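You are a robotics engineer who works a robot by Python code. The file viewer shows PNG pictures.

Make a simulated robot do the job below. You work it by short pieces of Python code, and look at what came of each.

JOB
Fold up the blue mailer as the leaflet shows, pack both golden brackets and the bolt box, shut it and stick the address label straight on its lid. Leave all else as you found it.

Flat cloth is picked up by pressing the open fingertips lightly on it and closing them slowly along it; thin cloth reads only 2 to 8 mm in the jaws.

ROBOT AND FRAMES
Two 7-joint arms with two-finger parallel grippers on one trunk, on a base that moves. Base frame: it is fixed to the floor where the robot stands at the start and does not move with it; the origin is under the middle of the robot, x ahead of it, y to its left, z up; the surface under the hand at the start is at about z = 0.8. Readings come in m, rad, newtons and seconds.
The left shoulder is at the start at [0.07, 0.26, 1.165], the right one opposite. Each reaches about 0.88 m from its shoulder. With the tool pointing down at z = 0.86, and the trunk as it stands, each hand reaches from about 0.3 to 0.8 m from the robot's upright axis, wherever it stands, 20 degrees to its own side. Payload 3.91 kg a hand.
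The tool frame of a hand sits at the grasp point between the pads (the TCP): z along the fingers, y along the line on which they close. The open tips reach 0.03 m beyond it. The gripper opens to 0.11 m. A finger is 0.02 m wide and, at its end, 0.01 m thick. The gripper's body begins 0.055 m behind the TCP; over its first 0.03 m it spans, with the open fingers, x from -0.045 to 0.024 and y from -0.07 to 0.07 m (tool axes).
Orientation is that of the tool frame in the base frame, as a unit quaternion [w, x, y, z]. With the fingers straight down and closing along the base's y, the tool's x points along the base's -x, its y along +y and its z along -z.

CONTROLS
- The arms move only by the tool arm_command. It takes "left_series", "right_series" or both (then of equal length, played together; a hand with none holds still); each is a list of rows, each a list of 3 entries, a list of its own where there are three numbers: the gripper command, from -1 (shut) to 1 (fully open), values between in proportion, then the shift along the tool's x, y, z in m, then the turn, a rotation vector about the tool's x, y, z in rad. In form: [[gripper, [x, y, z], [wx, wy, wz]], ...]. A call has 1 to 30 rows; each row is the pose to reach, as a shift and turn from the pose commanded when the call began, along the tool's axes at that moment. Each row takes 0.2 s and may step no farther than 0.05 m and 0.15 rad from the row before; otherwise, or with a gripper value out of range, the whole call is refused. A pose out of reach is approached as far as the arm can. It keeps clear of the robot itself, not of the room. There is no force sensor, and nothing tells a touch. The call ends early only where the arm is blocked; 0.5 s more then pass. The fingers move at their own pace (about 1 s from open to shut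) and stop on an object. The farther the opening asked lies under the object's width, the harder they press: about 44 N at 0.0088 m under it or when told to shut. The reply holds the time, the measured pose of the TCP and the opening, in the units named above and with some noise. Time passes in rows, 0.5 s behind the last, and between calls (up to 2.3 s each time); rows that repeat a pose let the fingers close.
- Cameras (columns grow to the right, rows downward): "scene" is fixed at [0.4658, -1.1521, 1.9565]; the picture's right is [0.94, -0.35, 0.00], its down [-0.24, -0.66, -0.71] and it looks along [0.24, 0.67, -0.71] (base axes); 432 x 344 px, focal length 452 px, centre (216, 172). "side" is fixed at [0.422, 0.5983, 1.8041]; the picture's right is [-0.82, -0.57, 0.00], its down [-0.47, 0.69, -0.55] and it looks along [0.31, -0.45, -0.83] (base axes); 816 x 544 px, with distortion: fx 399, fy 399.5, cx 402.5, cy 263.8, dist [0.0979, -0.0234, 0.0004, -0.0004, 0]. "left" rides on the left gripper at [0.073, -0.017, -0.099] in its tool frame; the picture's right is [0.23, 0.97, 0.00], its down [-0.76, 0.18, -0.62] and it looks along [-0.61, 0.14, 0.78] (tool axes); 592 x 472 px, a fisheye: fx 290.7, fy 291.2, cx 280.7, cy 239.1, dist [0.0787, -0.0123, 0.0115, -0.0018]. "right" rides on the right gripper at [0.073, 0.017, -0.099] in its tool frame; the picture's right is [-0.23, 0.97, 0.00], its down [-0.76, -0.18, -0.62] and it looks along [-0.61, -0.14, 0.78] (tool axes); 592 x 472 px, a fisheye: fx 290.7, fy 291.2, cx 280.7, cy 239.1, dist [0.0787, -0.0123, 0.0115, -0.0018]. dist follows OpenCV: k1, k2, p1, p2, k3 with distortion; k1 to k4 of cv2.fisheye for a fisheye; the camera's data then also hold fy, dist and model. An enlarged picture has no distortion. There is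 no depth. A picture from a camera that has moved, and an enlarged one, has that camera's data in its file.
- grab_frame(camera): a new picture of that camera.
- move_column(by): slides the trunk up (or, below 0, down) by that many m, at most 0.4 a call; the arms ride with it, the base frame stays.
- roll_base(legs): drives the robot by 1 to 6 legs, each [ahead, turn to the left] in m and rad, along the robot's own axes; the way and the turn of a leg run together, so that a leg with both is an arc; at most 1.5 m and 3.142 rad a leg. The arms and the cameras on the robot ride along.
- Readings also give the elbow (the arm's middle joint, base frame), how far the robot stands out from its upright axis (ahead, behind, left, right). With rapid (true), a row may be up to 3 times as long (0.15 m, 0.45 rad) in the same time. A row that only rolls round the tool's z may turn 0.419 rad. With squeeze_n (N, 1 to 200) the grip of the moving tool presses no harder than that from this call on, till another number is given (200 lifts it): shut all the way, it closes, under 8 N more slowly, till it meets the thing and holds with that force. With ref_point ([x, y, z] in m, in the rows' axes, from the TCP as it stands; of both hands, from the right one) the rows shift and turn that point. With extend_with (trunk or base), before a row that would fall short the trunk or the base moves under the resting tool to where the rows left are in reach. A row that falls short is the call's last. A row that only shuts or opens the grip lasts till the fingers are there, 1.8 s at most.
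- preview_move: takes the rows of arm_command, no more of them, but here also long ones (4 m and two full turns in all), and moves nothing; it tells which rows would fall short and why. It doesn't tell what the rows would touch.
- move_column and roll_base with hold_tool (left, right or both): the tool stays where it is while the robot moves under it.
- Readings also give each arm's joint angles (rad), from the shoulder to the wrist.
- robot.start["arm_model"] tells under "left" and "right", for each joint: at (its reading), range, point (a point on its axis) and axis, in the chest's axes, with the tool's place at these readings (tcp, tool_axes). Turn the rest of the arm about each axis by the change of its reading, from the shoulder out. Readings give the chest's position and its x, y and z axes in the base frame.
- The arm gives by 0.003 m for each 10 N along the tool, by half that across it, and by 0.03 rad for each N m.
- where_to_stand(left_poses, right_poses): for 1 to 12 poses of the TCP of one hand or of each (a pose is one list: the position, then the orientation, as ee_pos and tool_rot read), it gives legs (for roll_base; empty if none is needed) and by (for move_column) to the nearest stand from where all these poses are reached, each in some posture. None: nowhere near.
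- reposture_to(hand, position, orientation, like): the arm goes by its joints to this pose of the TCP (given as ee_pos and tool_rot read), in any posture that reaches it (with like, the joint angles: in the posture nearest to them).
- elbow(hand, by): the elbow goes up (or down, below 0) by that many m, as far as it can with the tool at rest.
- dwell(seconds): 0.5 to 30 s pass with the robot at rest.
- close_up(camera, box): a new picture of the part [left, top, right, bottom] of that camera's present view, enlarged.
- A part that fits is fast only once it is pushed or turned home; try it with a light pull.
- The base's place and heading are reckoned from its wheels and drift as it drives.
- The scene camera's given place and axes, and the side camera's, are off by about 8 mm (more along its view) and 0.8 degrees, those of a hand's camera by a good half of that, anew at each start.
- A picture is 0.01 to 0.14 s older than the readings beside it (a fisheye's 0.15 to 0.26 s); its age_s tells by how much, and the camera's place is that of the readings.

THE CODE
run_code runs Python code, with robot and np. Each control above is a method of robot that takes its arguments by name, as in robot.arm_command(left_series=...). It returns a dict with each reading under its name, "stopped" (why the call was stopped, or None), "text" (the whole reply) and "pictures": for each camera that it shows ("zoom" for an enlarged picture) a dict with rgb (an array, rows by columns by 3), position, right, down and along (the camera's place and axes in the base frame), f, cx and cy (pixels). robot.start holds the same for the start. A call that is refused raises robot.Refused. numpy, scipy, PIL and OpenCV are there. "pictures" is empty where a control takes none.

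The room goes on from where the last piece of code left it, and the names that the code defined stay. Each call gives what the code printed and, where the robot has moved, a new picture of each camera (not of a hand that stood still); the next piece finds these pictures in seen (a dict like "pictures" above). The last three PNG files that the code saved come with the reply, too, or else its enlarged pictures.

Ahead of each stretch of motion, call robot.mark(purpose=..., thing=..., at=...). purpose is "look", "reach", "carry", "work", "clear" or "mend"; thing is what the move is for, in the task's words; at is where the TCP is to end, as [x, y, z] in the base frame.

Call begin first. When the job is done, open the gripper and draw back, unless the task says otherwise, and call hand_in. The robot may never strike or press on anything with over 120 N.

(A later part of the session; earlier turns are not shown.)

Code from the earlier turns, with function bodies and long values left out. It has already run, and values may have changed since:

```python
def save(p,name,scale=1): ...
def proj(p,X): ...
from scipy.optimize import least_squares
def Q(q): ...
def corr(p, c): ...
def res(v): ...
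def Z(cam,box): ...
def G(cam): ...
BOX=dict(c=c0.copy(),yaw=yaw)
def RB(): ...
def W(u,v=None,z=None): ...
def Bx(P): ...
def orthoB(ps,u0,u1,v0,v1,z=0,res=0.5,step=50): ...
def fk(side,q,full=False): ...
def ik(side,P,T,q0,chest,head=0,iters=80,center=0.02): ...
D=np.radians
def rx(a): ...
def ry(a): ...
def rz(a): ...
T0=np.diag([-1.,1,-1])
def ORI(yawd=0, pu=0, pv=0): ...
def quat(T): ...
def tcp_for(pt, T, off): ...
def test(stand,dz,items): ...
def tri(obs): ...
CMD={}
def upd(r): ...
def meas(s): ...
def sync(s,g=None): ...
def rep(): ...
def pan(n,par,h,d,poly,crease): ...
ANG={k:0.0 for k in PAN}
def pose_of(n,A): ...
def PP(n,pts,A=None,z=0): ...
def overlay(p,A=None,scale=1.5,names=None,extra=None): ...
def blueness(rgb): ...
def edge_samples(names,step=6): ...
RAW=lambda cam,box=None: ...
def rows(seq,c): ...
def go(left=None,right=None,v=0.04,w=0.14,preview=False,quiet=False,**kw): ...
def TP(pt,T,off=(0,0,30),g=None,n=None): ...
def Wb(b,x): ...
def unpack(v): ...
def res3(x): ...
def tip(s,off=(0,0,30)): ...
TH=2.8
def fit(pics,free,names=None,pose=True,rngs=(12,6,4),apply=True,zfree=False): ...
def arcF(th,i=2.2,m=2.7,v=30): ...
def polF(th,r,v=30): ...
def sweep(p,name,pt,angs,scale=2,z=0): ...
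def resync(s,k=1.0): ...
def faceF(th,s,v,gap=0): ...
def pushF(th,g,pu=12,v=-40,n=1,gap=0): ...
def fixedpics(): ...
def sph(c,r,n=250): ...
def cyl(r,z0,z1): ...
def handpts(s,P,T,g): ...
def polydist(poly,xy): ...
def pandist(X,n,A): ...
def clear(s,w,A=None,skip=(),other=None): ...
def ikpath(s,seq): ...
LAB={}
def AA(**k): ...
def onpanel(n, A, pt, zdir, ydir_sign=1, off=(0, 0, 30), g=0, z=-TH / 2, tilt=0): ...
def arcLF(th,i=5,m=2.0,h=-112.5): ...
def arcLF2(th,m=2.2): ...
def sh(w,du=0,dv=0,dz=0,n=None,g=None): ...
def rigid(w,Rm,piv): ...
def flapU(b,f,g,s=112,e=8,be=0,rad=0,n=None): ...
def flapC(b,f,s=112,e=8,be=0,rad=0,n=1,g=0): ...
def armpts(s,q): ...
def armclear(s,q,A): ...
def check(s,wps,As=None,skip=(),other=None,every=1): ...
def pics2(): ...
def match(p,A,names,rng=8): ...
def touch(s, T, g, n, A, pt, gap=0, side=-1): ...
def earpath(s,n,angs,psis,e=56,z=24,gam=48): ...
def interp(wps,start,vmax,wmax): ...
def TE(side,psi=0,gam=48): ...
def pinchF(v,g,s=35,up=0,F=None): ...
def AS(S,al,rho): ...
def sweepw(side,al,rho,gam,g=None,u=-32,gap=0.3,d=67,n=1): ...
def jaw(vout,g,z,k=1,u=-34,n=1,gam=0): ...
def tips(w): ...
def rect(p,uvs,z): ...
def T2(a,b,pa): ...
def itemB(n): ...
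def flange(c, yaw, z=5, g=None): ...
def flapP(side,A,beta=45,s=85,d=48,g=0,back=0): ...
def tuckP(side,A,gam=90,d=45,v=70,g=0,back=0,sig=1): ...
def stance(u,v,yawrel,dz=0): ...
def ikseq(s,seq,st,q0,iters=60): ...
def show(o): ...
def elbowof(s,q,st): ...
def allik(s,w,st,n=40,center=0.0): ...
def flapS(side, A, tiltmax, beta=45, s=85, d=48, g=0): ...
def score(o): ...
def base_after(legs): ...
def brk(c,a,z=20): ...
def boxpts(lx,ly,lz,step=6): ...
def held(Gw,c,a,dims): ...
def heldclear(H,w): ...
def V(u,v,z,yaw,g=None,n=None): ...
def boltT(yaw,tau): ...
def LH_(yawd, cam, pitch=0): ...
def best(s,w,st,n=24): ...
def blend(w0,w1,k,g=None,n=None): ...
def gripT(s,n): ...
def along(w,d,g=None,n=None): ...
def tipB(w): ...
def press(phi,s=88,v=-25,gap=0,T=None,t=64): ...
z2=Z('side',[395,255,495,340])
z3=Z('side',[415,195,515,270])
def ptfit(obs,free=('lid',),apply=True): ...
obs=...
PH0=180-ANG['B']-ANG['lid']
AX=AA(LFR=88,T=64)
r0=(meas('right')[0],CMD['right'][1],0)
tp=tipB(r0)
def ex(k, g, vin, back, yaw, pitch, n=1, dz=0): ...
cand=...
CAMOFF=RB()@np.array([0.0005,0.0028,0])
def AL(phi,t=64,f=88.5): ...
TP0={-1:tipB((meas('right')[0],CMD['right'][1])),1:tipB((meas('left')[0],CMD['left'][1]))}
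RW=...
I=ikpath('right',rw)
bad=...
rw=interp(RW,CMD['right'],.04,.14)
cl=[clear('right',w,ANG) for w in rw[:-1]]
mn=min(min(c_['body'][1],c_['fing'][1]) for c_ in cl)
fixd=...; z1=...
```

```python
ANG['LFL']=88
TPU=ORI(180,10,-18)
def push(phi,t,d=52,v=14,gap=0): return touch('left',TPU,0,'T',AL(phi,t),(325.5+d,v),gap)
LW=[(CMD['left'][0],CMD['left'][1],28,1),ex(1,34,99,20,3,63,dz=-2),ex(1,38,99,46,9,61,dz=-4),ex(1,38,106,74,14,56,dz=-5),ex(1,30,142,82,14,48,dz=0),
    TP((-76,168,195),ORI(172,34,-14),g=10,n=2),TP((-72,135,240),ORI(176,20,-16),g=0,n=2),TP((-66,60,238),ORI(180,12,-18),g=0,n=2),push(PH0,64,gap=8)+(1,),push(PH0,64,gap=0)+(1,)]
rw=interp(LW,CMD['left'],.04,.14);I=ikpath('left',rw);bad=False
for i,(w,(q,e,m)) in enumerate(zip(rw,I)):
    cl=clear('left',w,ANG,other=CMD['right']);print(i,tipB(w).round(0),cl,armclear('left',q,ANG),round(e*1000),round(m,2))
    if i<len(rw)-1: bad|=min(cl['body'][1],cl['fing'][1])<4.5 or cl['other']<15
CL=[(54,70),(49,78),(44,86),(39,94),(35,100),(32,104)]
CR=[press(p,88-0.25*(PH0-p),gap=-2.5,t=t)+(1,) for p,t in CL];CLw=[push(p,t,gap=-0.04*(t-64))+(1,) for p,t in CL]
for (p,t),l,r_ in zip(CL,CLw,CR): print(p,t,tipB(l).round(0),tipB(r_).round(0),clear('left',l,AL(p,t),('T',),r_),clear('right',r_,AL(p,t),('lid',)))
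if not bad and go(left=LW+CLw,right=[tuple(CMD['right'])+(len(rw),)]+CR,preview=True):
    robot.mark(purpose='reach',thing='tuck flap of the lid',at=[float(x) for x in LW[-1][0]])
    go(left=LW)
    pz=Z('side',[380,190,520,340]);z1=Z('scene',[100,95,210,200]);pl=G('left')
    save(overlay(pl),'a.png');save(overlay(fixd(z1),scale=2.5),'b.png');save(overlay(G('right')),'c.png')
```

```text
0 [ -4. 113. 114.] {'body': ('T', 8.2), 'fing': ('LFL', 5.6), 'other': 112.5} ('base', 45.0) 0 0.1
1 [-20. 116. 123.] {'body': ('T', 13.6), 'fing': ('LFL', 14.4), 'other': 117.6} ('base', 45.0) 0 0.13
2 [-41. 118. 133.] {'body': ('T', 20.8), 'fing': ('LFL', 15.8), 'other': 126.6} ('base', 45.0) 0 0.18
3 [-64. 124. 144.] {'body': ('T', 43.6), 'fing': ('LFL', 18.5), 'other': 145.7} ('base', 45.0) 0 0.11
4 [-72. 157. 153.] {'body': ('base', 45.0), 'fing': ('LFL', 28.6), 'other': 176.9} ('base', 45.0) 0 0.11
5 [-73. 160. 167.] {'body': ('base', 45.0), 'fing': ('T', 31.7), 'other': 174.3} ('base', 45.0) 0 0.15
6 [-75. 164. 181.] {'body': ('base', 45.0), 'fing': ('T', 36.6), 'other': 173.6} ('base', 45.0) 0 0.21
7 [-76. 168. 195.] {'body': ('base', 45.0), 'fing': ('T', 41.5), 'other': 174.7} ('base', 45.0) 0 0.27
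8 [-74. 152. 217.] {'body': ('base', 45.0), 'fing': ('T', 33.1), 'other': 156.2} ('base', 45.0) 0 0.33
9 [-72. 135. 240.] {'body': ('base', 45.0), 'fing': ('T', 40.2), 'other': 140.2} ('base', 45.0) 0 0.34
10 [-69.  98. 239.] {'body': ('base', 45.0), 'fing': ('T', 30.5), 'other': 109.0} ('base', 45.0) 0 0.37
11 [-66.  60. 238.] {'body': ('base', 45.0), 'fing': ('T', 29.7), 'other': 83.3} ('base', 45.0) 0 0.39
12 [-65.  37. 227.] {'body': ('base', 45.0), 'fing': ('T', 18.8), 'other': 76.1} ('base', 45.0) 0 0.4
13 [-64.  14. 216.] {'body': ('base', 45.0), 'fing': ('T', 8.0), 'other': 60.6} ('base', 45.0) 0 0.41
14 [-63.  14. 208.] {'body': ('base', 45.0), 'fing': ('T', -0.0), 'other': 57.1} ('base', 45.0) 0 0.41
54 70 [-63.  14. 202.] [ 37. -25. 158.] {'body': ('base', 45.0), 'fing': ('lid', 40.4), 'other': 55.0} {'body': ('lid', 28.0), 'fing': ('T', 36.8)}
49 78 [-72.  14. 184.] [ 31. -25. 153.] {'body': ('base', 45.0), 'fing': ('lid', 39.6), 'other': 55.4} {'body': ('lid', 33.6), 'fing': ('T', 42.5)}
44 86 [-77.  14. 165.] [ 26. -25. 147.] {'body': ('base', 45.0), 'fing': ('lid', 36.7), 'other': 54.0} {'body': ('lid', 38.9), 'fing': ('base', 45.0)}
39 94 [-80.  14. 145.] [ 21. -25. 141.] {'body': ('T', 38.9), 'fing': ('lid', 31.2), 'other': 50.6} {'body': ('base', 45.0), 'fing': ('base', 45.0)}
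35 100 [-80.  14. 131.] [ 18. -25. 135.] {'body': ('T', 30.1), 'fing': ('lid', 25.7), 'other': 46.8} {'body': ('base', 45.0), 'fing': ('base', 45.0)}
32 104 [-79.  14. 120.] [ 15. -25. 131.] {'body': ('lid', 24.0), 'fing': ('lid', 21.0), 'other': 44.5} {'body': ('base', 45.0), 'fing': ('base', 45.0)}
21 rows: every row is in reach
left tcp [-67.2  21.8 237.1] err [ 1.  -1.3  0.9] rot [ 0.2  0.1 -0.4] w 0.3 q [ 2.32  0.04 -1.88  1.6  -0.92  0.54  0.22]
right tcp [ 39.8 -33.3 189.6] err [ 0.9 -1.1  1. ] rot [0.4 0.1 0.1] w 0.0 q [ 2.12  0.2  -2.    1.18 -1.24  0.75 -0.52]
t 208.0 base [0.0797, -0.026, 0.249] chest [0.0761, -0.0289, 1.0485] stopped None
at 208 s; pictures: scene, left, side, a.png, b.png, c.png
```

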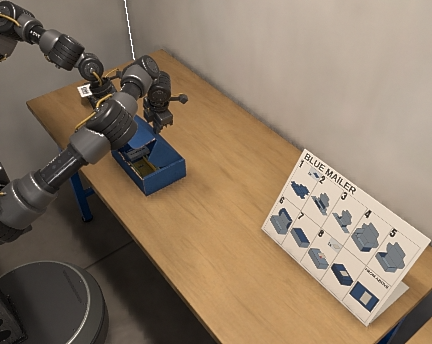

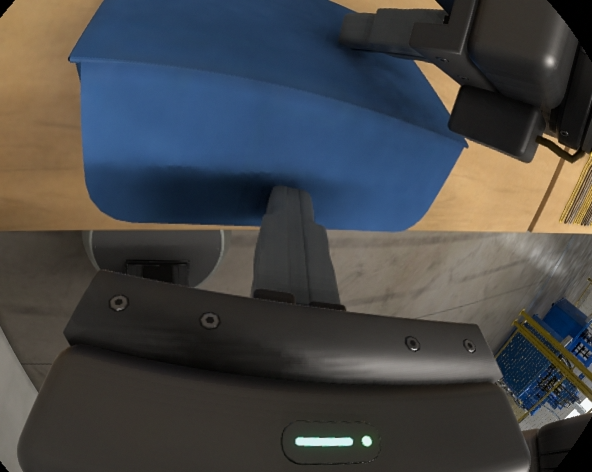

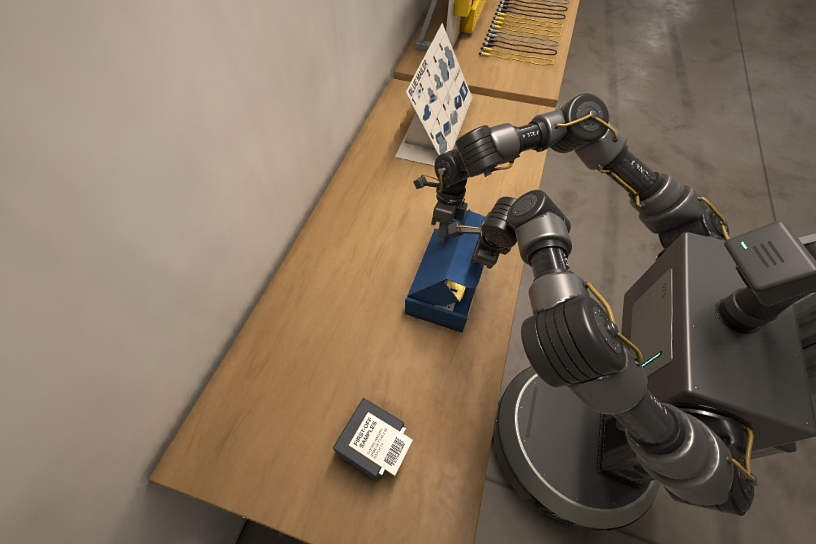

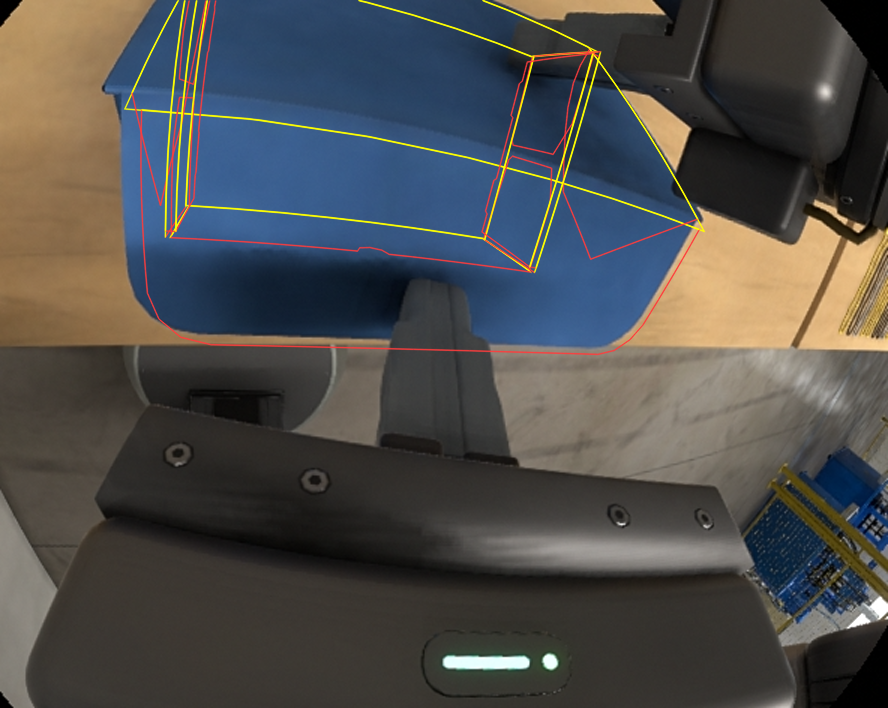

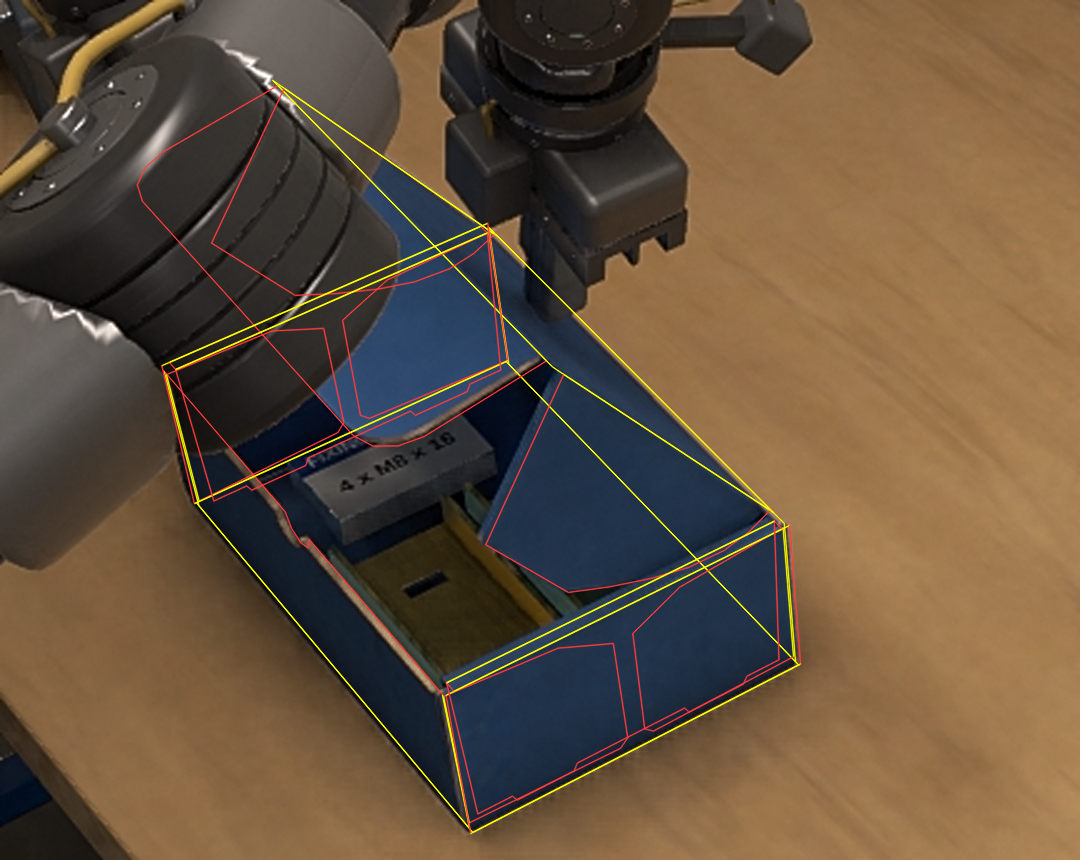

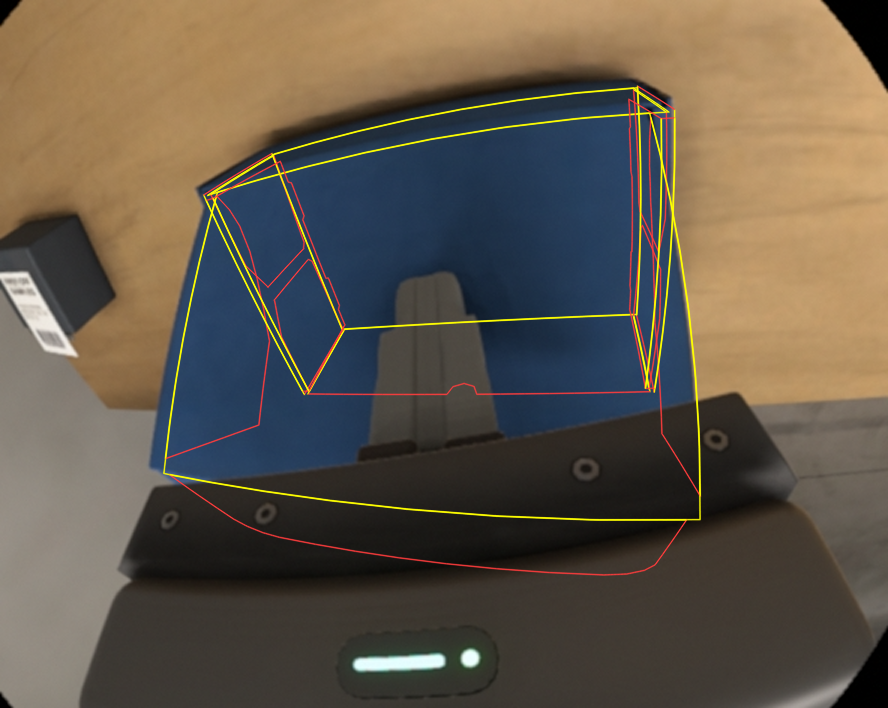

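```python
CR=[press(p,88-0.2*(PH0-p),gap=-1.8,t=t)+(1,) for p,t in CL];CLw=[push(p,t,gap=-0.04*(t-64))+(1,) for p,t in CL]
robot.mark(purpose='work',thing='lid of the blue mailer (lower it, tuck flap behind the front wall)',at=[float(x) for x in CLw[-1][0]])
go(left=CLw,right=CR)
A=AL(*CL[-1]);pz=Z('side',[390,210,510,340]);z1=Z('scene',[100,115,200,200]);pl=G('left')
save(overlay(pl,A),'a.png');save(overlay(fixd(z1),A,scale=2.5),'b.png');save(overlay(fixd(pz),A,scale=1.3),'c.png')
```

```text
left tcp [-84.1  23.  149.6] err [ 0.  -0.1  1.1] rot [ 0.1  0.1 -0.4] w 0.3 q [ 2.18  0.05 -1.91  1.77 -0.86  0.3   0.3 ]
right tcp [ 14.3 -31.3 160.3] err [-0.6  0.9 -1.1] rot [ 0.5 -0.   0.1] w 0.0 q [ 2.07  0.28 -1.92  1.38 -1.21  0.62 -0.4 ]
t 210.2 base [0.0797, -0.026, 0.249] chest [0.0744, -0.0289, 1.0496] stopped None
at 210 s; pictures: scene, right, left, side, a.png, b.png, c.png
```

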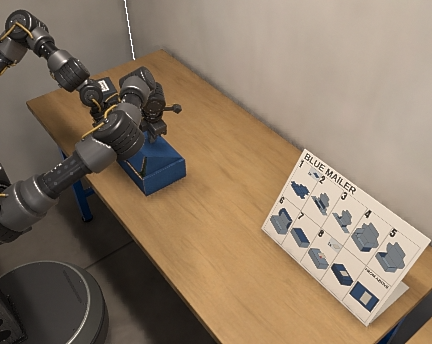

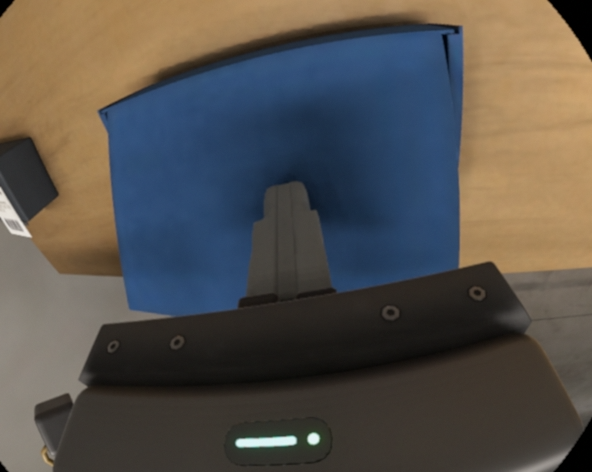

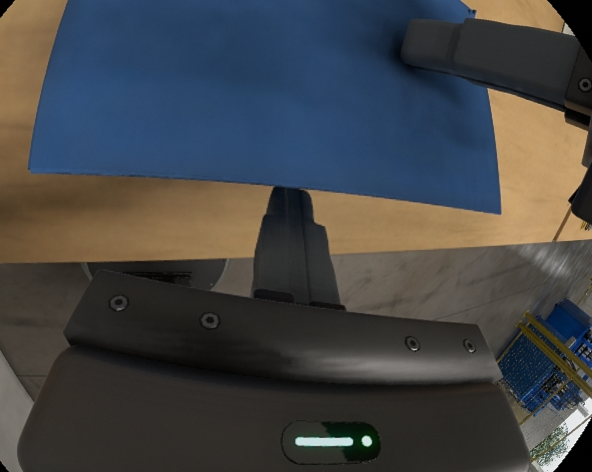

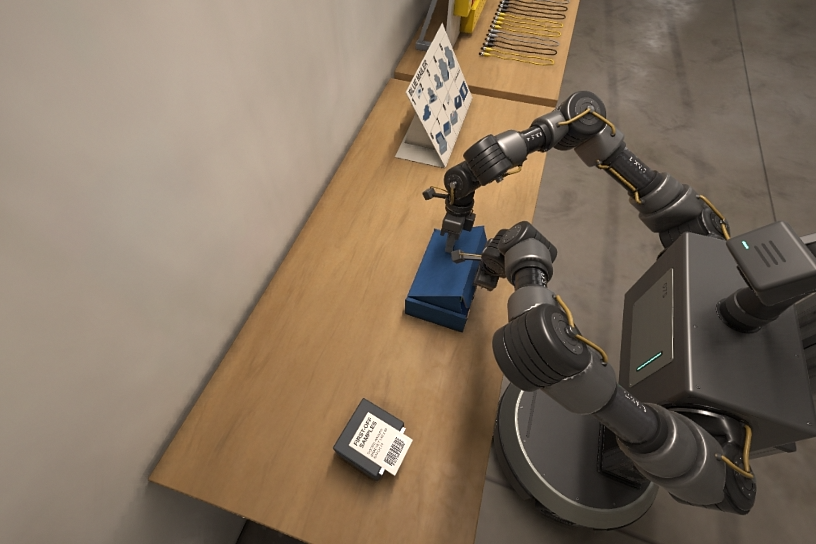

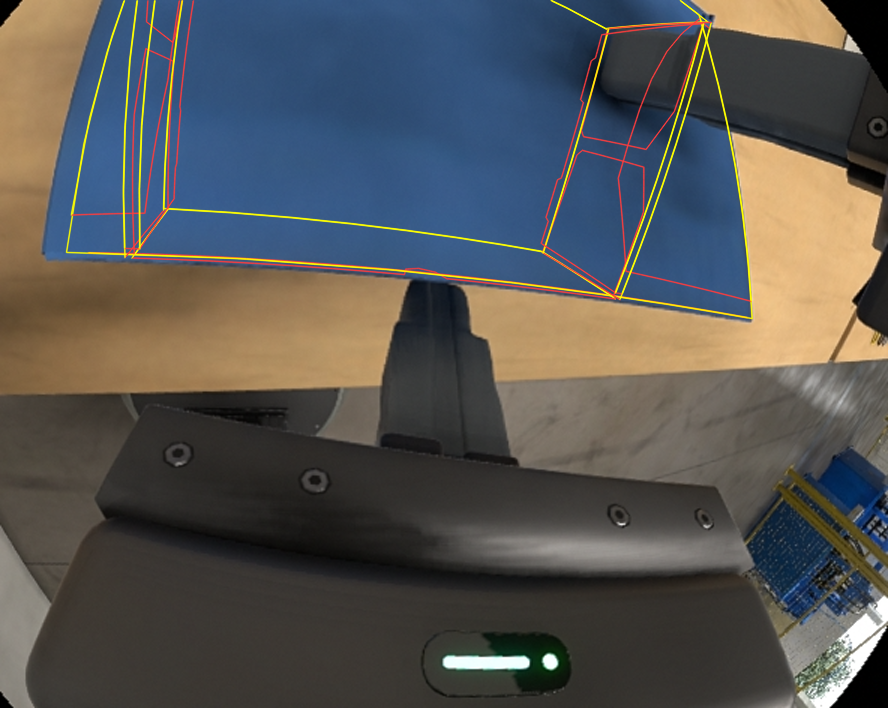

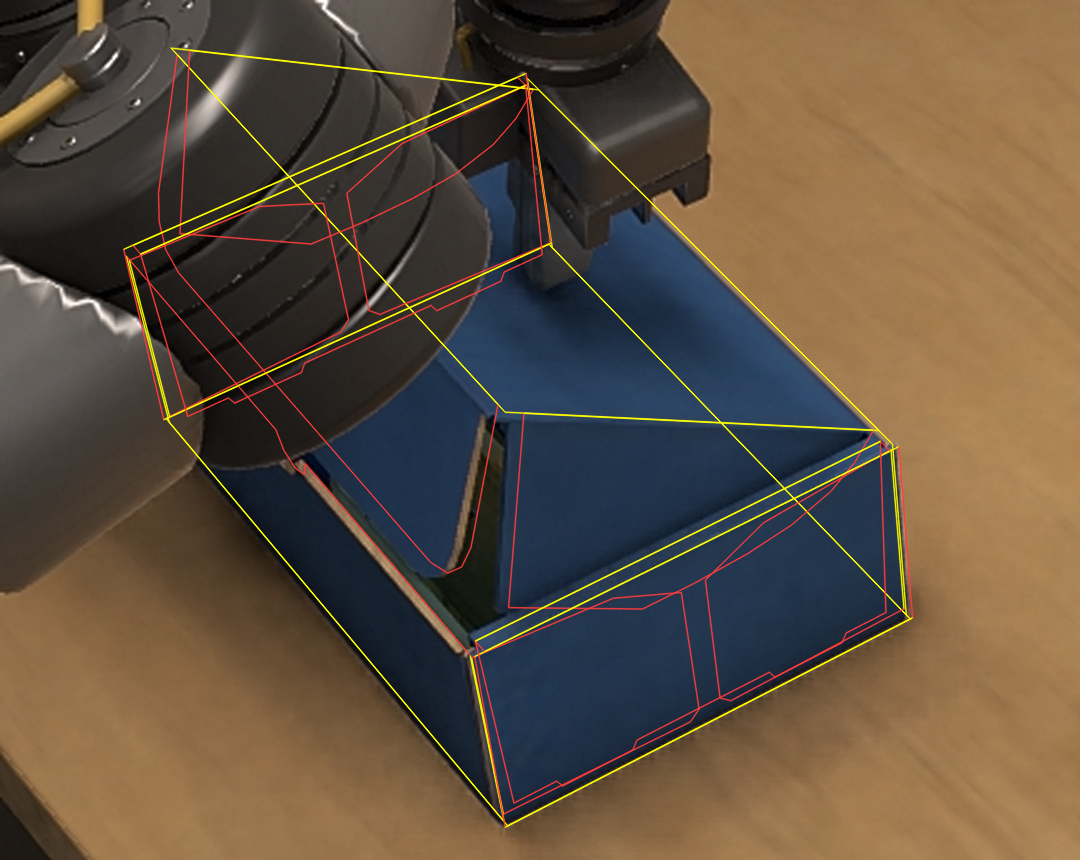

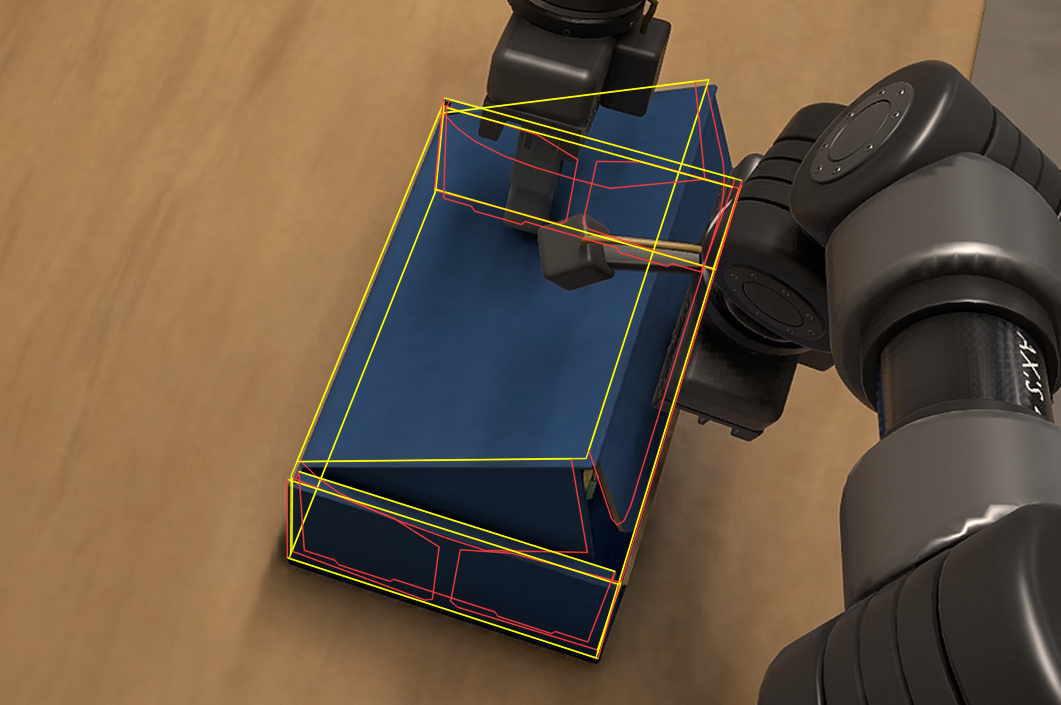

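```python
ANG.update(A)
z4=Z('scene',[125,150,170,190]);save(overlay(fixd(z4),A,scale=2.5,names=['F','T']),'a.png');save(z4,'b.png',2.5)
f1,fp=fixd(z1),fixd(pz)
obs=[(f1,2.5,(503,817),(-83,-127.4,0)),(f1,2.5,(466,654),(-83,-127.4,82.3)),(f1,2.5,(893,444),(83,-127.4,82.3)),(f1,2.5,(900,606),(83,-127.4,0)),(f1,2.5,(497,417),('lid',(325.5,-115),-TH/2)),(f1,2.5,(497,612),('LFR',(292,-189),-TH/2)),(f1,2.5,(420,571),('T',(402.5,-90),-TH/2)),(f1,2.5,(452,562),('T',(392,-107.5),-TH/2)),
(fp,1.3,(287,485),(83,127.4,82.3)),(fp,1.3,(287,562),(83,127.4,0)),(fp,1.3,(598,664),(-83,127.4,0)),(fp,1.3,(624,587),(-83,127.4,82.3)),(fp,1.3,(594,468),('lid',(325.5,115),-TH/2)),(fp,1.3,(716,86),('lid',(325.5,-115),-TH/2))]
ptfit(obs,('lid','T'));print('phi',180-ANG['B']-ANG['lid'],'tip outer',PP('T',(402.5,0),ANG,-TH).round(1),'wall inner top',PP('F',(-164.5,20),ANG,0).round(1))
rep()
save(overlay(fixd(z4),scale=2.5,names=['F','T','lid']),'c.png')
```

```text
shift [-1.7  2.6  0. ] yaw 0.1 {'lid': np.float64(58.9), 'T': np.float64(103.2)} res [-1.2  2.6  1.1  0.9  0.1  0.8  2.5  3.1 -0.8 -0.2  1.5 -0.6  0.2 -1.6 -0.1  2.9  0.6  1.3  0.5  1.3  1.   0.7 -1.4  2.8 -1.4 -0.2 -1.9  0.8]
phi 31.11735994537156 tip outer [-80.    0.   91.9] wall inner top [-82.   20.   81.1]
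left tcp [-82.4  20.5 149.6] err [ 0.  -0.1  1.1] rot [ 0.1  0.1 -0.4] w 0.3 q [ 2.18  0.05 -1.91  1.77 -0.86  0.3   0.3 ]
right tcp [ 15.9 -34.  160.3] err [-0.6  0.9 -1.1] rot [ 0.5 -0.   0.1] w 0.0 q [ 2.07  0.28 -1.92  1.38 -1.21  0.62 -0.4 ]
t 210.2 base [0.0797, -0.026, 0.249] chest [0.0744, -0.0289, 1.0496] stopped None
at 210 s; pictures: a.png, b.png, c.png
```

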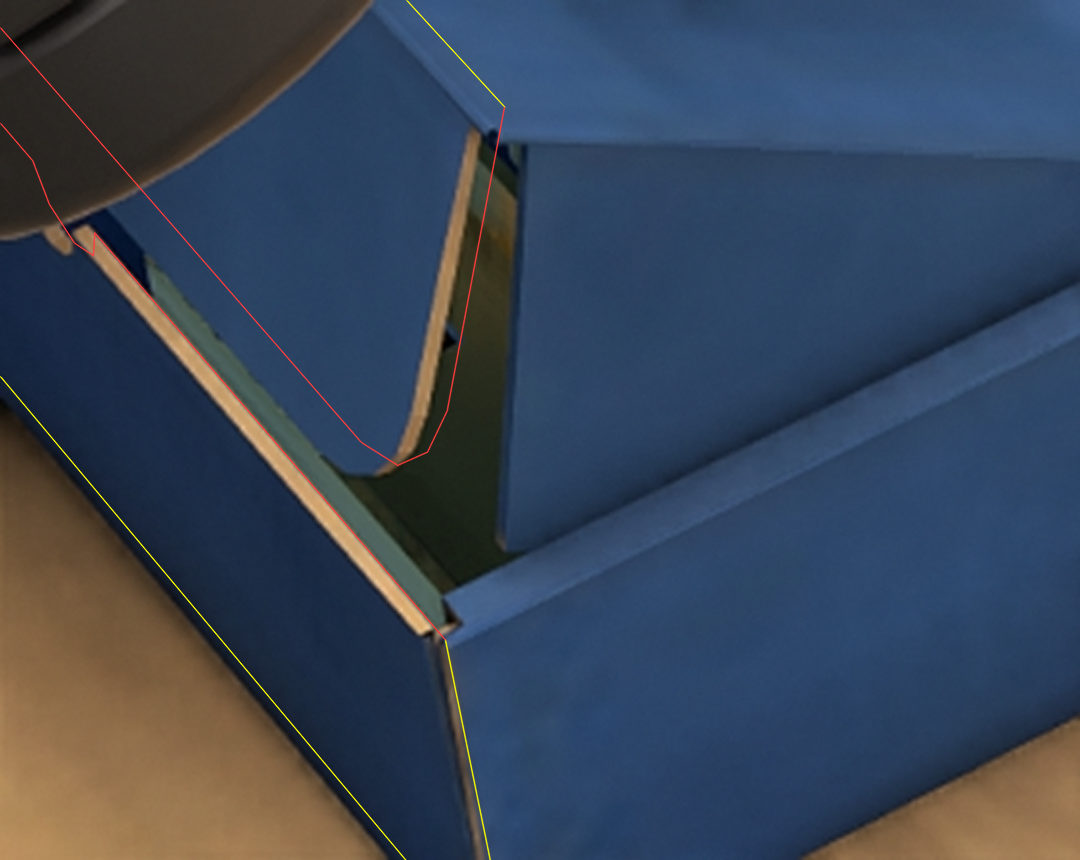

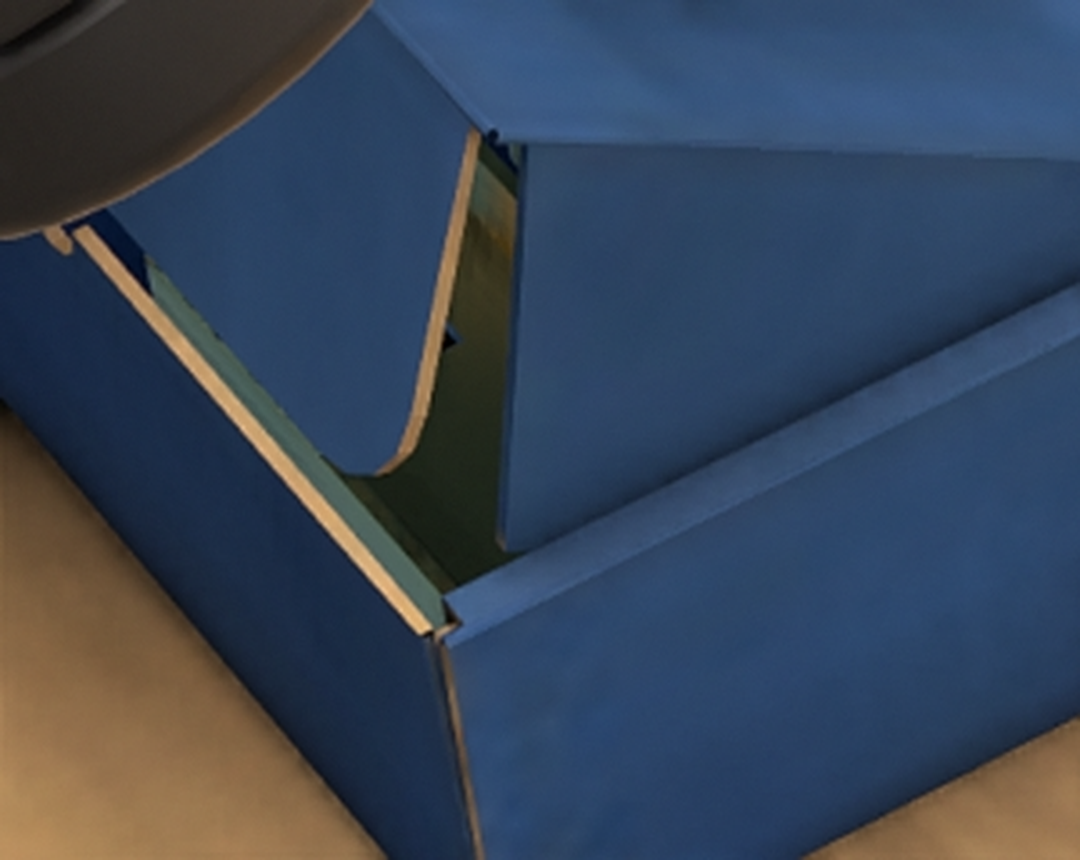

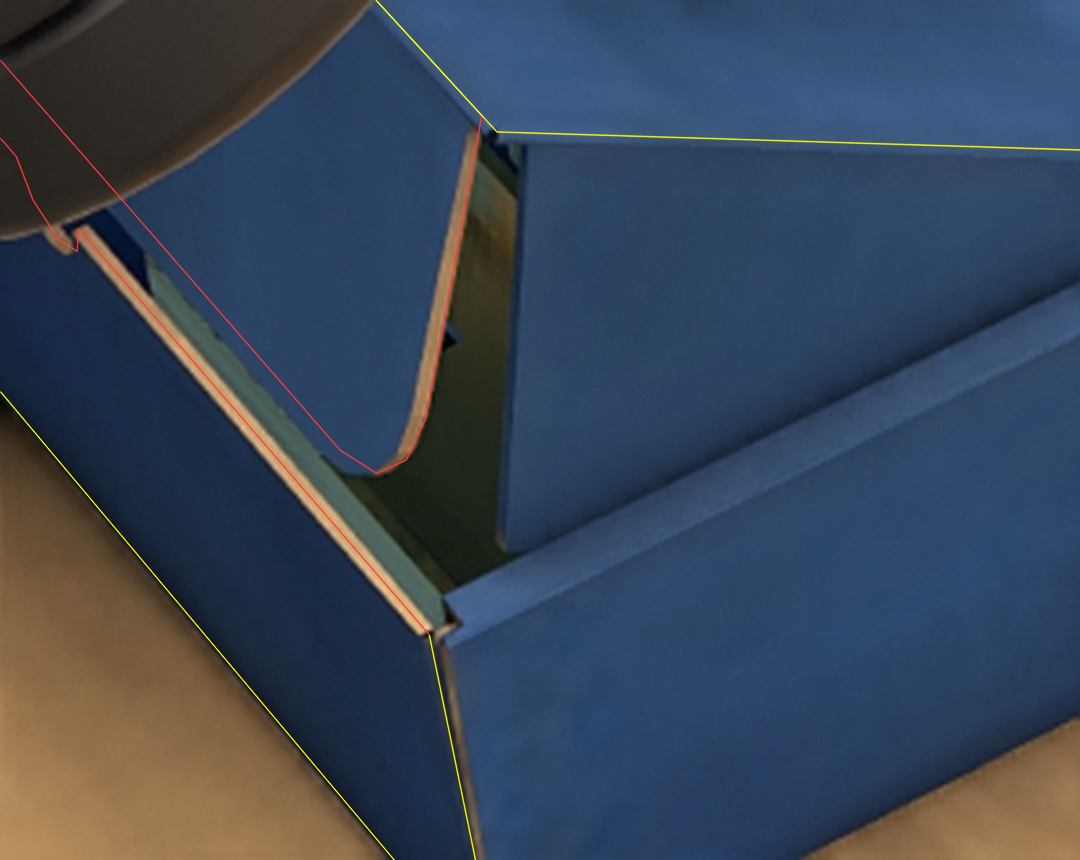

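```python
ph,tt=180-ANG['B']-ANG['lid'],ANG['T']
def rel(s,f0,f1): return (CMD[s][0]+f1[0]-f0[0],CMD[s][1],0,1)
ST=[(30,106),(27,106.5),(23,105.5)]
Lw=[rel('left',push(ph,tt),push(p,t)) for p,t in ST];Rw=[rel('right',press(ph,84),press(p,84)) for p,t in ST]
for (p,t),l in zip(ST,Lw): print(PP('T',(402.5,0),AL(p,t),-TH).round(1),tipB(l).round(1),clear('left',l,AL(p,t),('T',),Rw[-1]))
go(left=Lw,right=Rw)
A=AL(*ST[-1]);z4=Z('scene',[125,150,170,190]);pz=Z('side',[390,210,510,340])
save(overlay(fixd(z4),A,scale=2.5,names=['F','T','lid']),'a.png');save(overlay(fixd(pz),A,scale=1.3,names=['F','T','lid']),'b.png')
```

```text
[-76.6   0.   87.7] [-75.7  11.5 116. ] {'body': ('T', 20.9), 'fing': ('lid', 15.0), 'other': 36.0}
[-76.    0.   79.3] [-76.8  11.5 107.3] {'body': ('lid', 18.5), 'fing': ('lid', 12.4), 'other': 38.1}
[-76.7   0.   68.5] [-78.9  11.5  96.2] {'body': ('lid', 16.7), 'fing': ('F', 9.7), 'other': 43.2}
left tcp [-86.2  21.1 125.7] err [-2.1  0.4  1.4] rot [ 0.4  0.  -0.4] w 0.3 q [ 2.14  0.04 -1.92  1.79 -0.85  0.24  0.31]
right tcp [ 10.1 -33.2 150.9] err [0.6 1.7 0.6] rot [ 0.6 -0.   0.1] w 0.0 q [ 2.05  0.3  -1.9   1.43 -1.2   0.58 -0.37]
t 211.2 base [0.0797, -0.026, 0.249] chest [0.0749, -0.0285, 1.0496] stopped None
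at 211 s; pictures: scene, right, left, side, a.png, b.png
```

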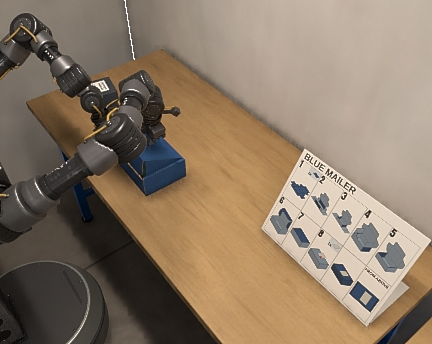

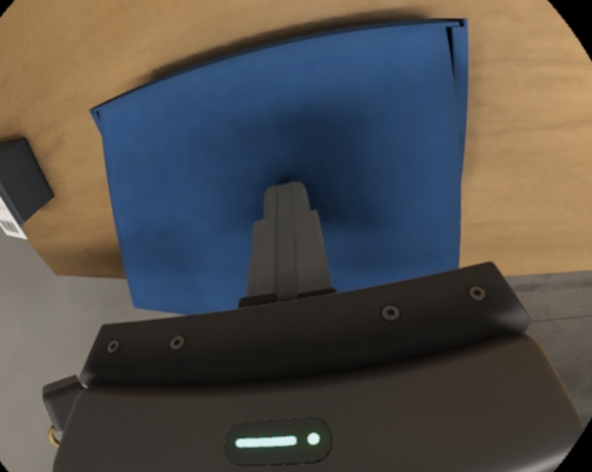

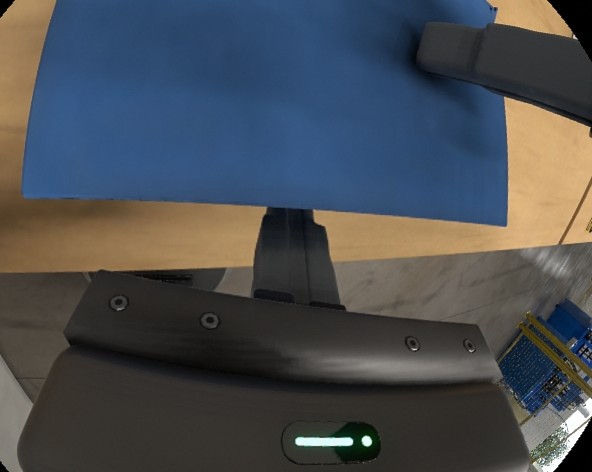

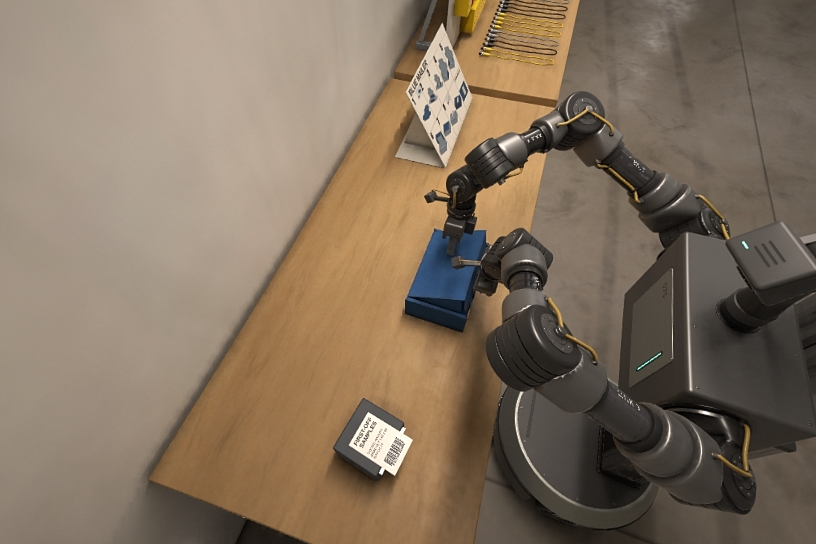

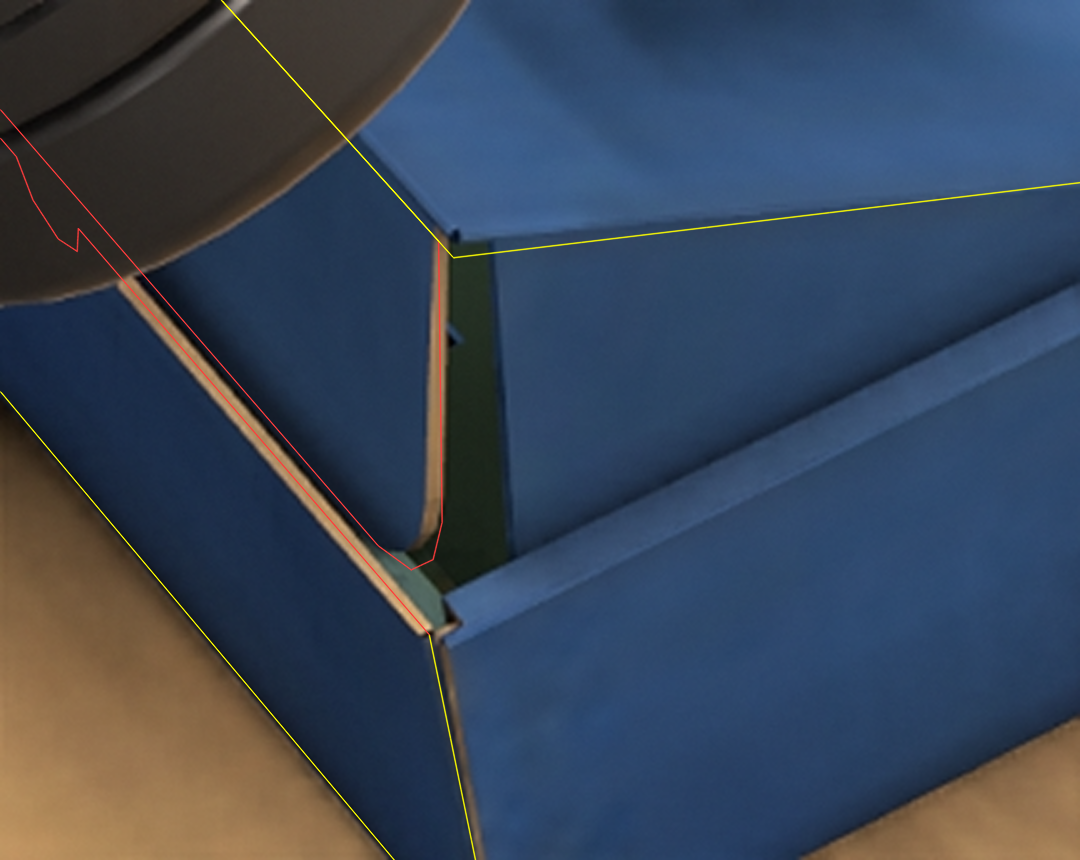

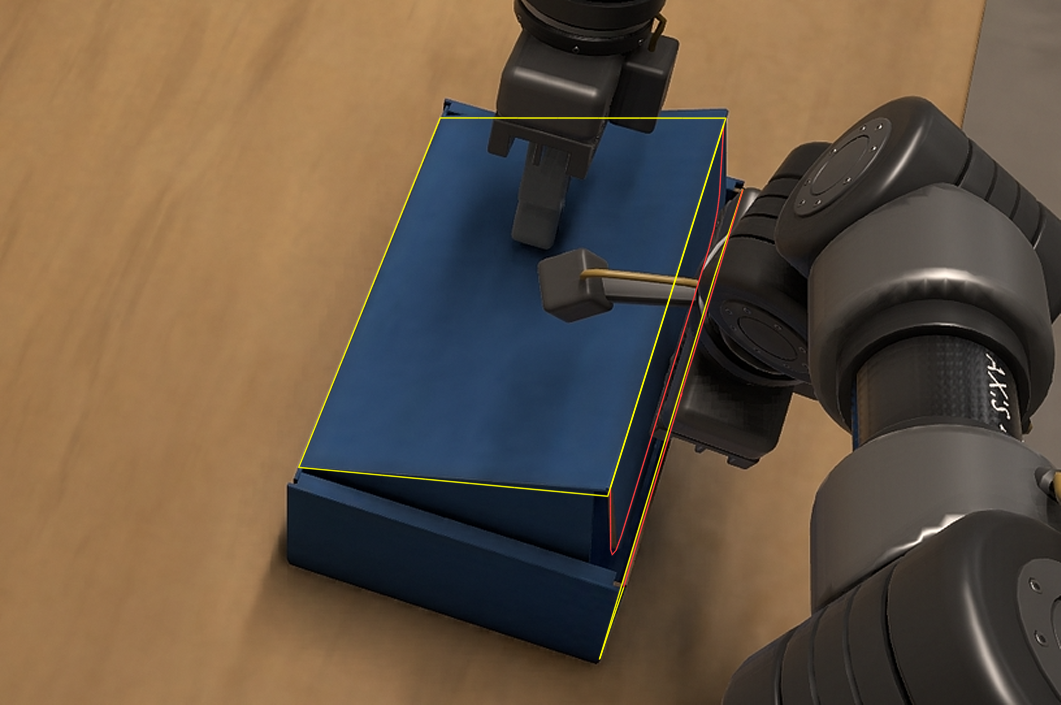

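```python
ANG.update(AL(25,104.5));by=np.degrees(BOX['yaw'])
LABc=np.array([[0.4989,0.4492],[0.4923,0.5251],[0.6058,0.5348],[0.6123,0.4598]])*0.5+0.5*np.array([LAB[k][:2] for k in('fr','fl','bl','br')])
LABc=np.c_[LABc,np.full(4,0.878)]-CAMOFF*0.5
dl=(LABc[2]+LABc[3]-LABc[0]-LABc[1]);labyaw=np.degrees(np.arctan2(dl[1],dl[0]))-by;fe=Bx((LABc[0]+LABc[1])/2);print(fe,labyaw)
PSI=-25
def labP(depth,g,dz=0,n=None): return TP(fe+rz(labyaw)@np.array([17,0,0])+rz(labyaw+PSI)@np.array([depth-17,0,0])+[0,0,dz],LH_(labyaw+PSI,1),g=g,n=n)
LS=labP(-30,26)
l0=tuple(CMD['left'])
LW=[sh(l0,du=-3,dz=-3,n=1),sh(l0,du=-22,dv=6,dz=8,n=1),sh(blend(l0,LS,0.14,4),du=-35,dv=5,dz=32,n=2),sh(blend(l0,LS,0.55,16),du=-45,dz=38,n=6),sh(blend(l0,LS,0.88,24),du=-18,dz=10,n=4),LS+(2,)]
rw=interp(LW,CMD['left'],.04,.14);I=ikpath('left',rw)
RW=[press(p,84+0.15*(25-p),gap=gp)+(1,) for p,gp in((21,-3),(17,-3.5),(12,-4),(7,-4),(3,-4),(0,-4))]
RW=[sh(w,dv=-2.6) for w in RW]
print(Bx(CMD['right'][0]).round(1),[Bx(w[0]).round(1) for w in RW])
for i,(w,(q,e,m)) in enumerate(zip(rw,I)): print(i,tipB(w).round(0),clear('left',w,ANG,other=CMD['right']),armclear('left',q,ANG),q.round(2),round(e*1000),round(m,2))
go(left=LW,right=RW,preview=True)
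```

```text
[-37.108  474.033   74.7983] -9.54976164585689
[  9.5 -34.9 150.3] [array([  4.5, -34.9, 145.5]), array([  1.4, -34.9, 139.1]), array([ -1.7, -34.9, 130.9]), array([ -3.9, -34.9, 122.8]), array([ -5.2, -34.9, 116.1]), array([ -5.8, -34.9, 111. ])]
0 [-82.  12.  93.] {'body': ('lid', 12.3), 'fing': ('T', -1.4), 'other': 43.6} ('base', 45.0) [ 2.05  0.06 -1.79  1.79 -1.    0.19  0.28] 0 0.46
1 [-101.   18.  104.] {'body': ('lid', 34.0), 'fing': ('T', 17.6), 'other': 57.1} ('base', 45.0) [ 2.07  0.08 -1.75  1.86 -1.03  0.18  0.33] 0 0.43
2 [-106.   50.  114.] {'body': ('base', 45.0), 'fing': ('T', 24.6), 'other': 88.6} ('base', 45.0) [ 2.06  0.22 -1.71  2.02 -1.02  0.08  0.41] 0 0.45
3 [-111.   82.  124.] {'body': ('base', 45.0), 'fing': ('T', 31.6), 'other': 114.3} ('base', 45.0) [ 2.04  0.35 -1.67  2.16 -1.01 -0.01  0.46] 0 0.35
4 [-111.  113.  123.] {'body': ('base', 45.0), 'fing': ('T', 32.2), 'other': 143.3} ('base', 45.0) [ 2.    0.48 -1.65  2.28 -1.   -0.11  0.48] 0 0.24
5 [-111.  145.  122.] {'body': ('base', 45.0), 'fing': ('T', 41.4), 'other': 176.8} ('base', 45.0) [ 1.96  0.62 -1.63  2.37 -0.98 -0.19  0.46] 0 0.14
6 [-111.  176.  121.] {'body': ('base', 45.0), 'fing': ('base', 45.0), 'other': 201.7} ('base', 45.0) [ 1.89  0.77 -1.59  2.44 -0.95 -0.26  0.42] 0 0.07
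7 [-111.  208.  121.] {'body': ('base', 45.0), 'fing': ('base', 45.0), 'other': 228.5} ('base', 45.0) [ 1.81  0.92 -1.55  2.49 -0.9  -0.3   0.34] 2 0.02
8 [-112.  241.  120.] {'body': ('base', 45.0), 'fing': ('base', 45.0), 'other': 256.4} ('base', 45.0) [ 1.7   1.09 -1.48  2.49 -0.82 -0.32  0.22] 23 0.02
9 [-112.  273.  120.] {'body': ('base', 45.0), 'fing': ('base', 45.0), 'other': 284.1} ('base', 45.0) [ 1.55  1.25 -1.41  2.49 -0.69 -0.31  0.07] 27 0.02
10 [-103.  313.  112.] {'body': ('base', 45.0), 'fing': ('base', 45.0), 'other': 319.9} ('base', 45.0) [ 1.33  1.41 -1.35  2.48 -0.44 -0.25 -0.15] 0 0.04
11 [-95. 354. 103.] {'body': ('base', 45.0), 'fing': ('base', 45.0), 'other': 357.8} ('base', 45.0) [ 1.12  1.52 -1.34  2.4  -0.17 -0.15 -0.31] 0 0.11
12 [-87. 395.  95.] {'body': ('base', 45.0), 'fing': ('base', 45.0), 'other': 397.4} ('base', 45.0) [ 0.94  1.59 -1.35  2.31  0.08 -0.02 -0.39] 0 0.2
13 [-79. 437.  87.] {'body': ('table', 42.8), 'fing': ('label', 27.8), 'other': 438.5} ('base', 45.0) [ 0.8   1.61 -1.36  2.21  0.31  0.11 -0.39] 0 0.31
14 [-69. 467.  81.] {'body': ('table', 31.6), 'fing': ('label', 23.4), 'other': 468.7} ('table', 43.7) [ 0.7   1.6  -1.35  2.11  0.46  0.18 -0.35] 0 0.4
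15 [-59. 498.  75.] {'body': ('table', 20.8), 'fing': ('label', 21.0), 'other': 499.6} ('table', 23.3) [ 0.61  1.58 -1.32  2.01  0.6   0.25 -0.29] 0 0.5
16 rows: every row is in reach
at 211 s; pictures: scene, side
```

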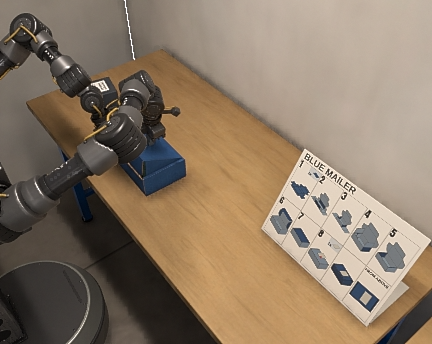

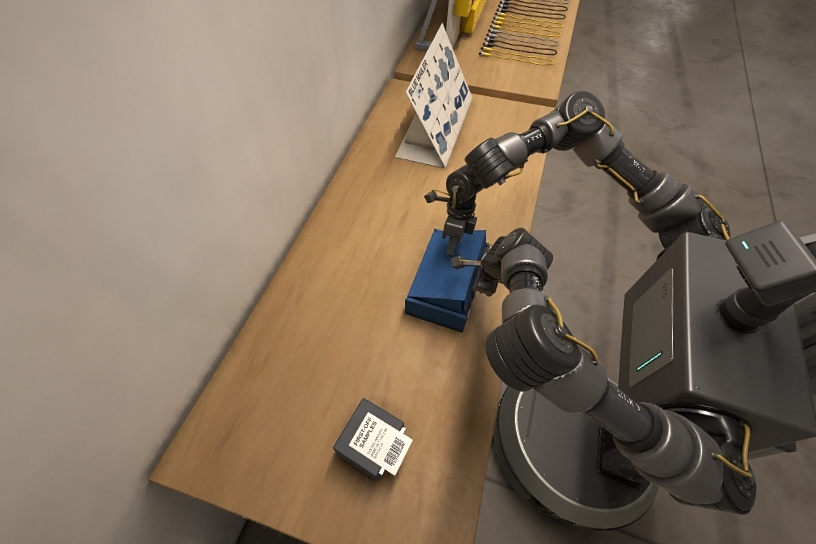

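```python
def labP(depth,g,dz=0,n=None,pitch=2): return TP(fe+rz(labyaw)@np.array([17,0,0])+rz(labyaw+PSI)@np.array([depth-17,0,0])+[0,0,dz],RB()@rz(labyaw)@ry(pitch)@RB().T@LH_(PSI,1),g=g,n=n)
LS=labP(-26,26,2,pitch=3)
LW=[sh(l0,du=-3,dz=-3,n=1),sh(l0,du=-22,dv=6,dz=8,n=1),sh(blend(l0,LS,0.14,4),du=-28,dv=8,dz=32,n=2),sh(blend(l0,LS,0.55,16),du=2,dz=38,n=6),sh(blend(l0,LS,0.88,24),du=-10,dz=12,n=4),LS+(2,)]
rw=interp(LW,CMD['left'],.04,.14);I=ikpath('left',rw);cl=[clear('left',w,ANG) for w in rw[1:]];mn=min(min(c_['body'][1],c_['fing'][1]) for c_ in cl);print(mn,score(I))
if mn>10 and go(left=LW,right=RW,preview=True):
    robot.mark(purpose='work',thing='lid of the blue mailer (press it shut); left hand goes to the address label',at=[float(x) for x in RW[-1][0]])
    go(left=LW,right=RW)
    ANG.update(AL(0,92));z1=Z('scene',[105,120,200,200]);pz=Z('side',[390,210,510,340]);pl=G('left')
    save(overlay(fixd(z1),scale=2.5,names=['F','lid','OR']),'a.png');save(overlay(fixd(pz),scale=1.3,names=['F','lid','OL']),'b.png');save(overlay(pl,names=['base'],extra=LABc),'c.png')
```

```text
16.4 (0, np.float64(0.14))
16 rows: every row is in reach
left tcp [-77.7 513.5  83.2] err [2.7 0.9 5. ] rot [ 0.3 -0.2 -0.3] w 26.1 q [ 1.5   1.6  -2.12  2.03  0.45  0.23 -0.26]
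right tcp [ -6.6 -35.3 112.2] err [-0.8 -0.5  1.2] rot [0.5 0.2 0.1] w 0.0 q [ 2.    0.35 -1.91  1.56 -1.13  0.49 -0.28]
t 215.7 base [0.0797, -0.0261, 0.249] chest [0.0758, -0.029, 1.0494] stopped None
at 216 s; pictures: scene, right, left, side, a.png, b.png, c.png
```

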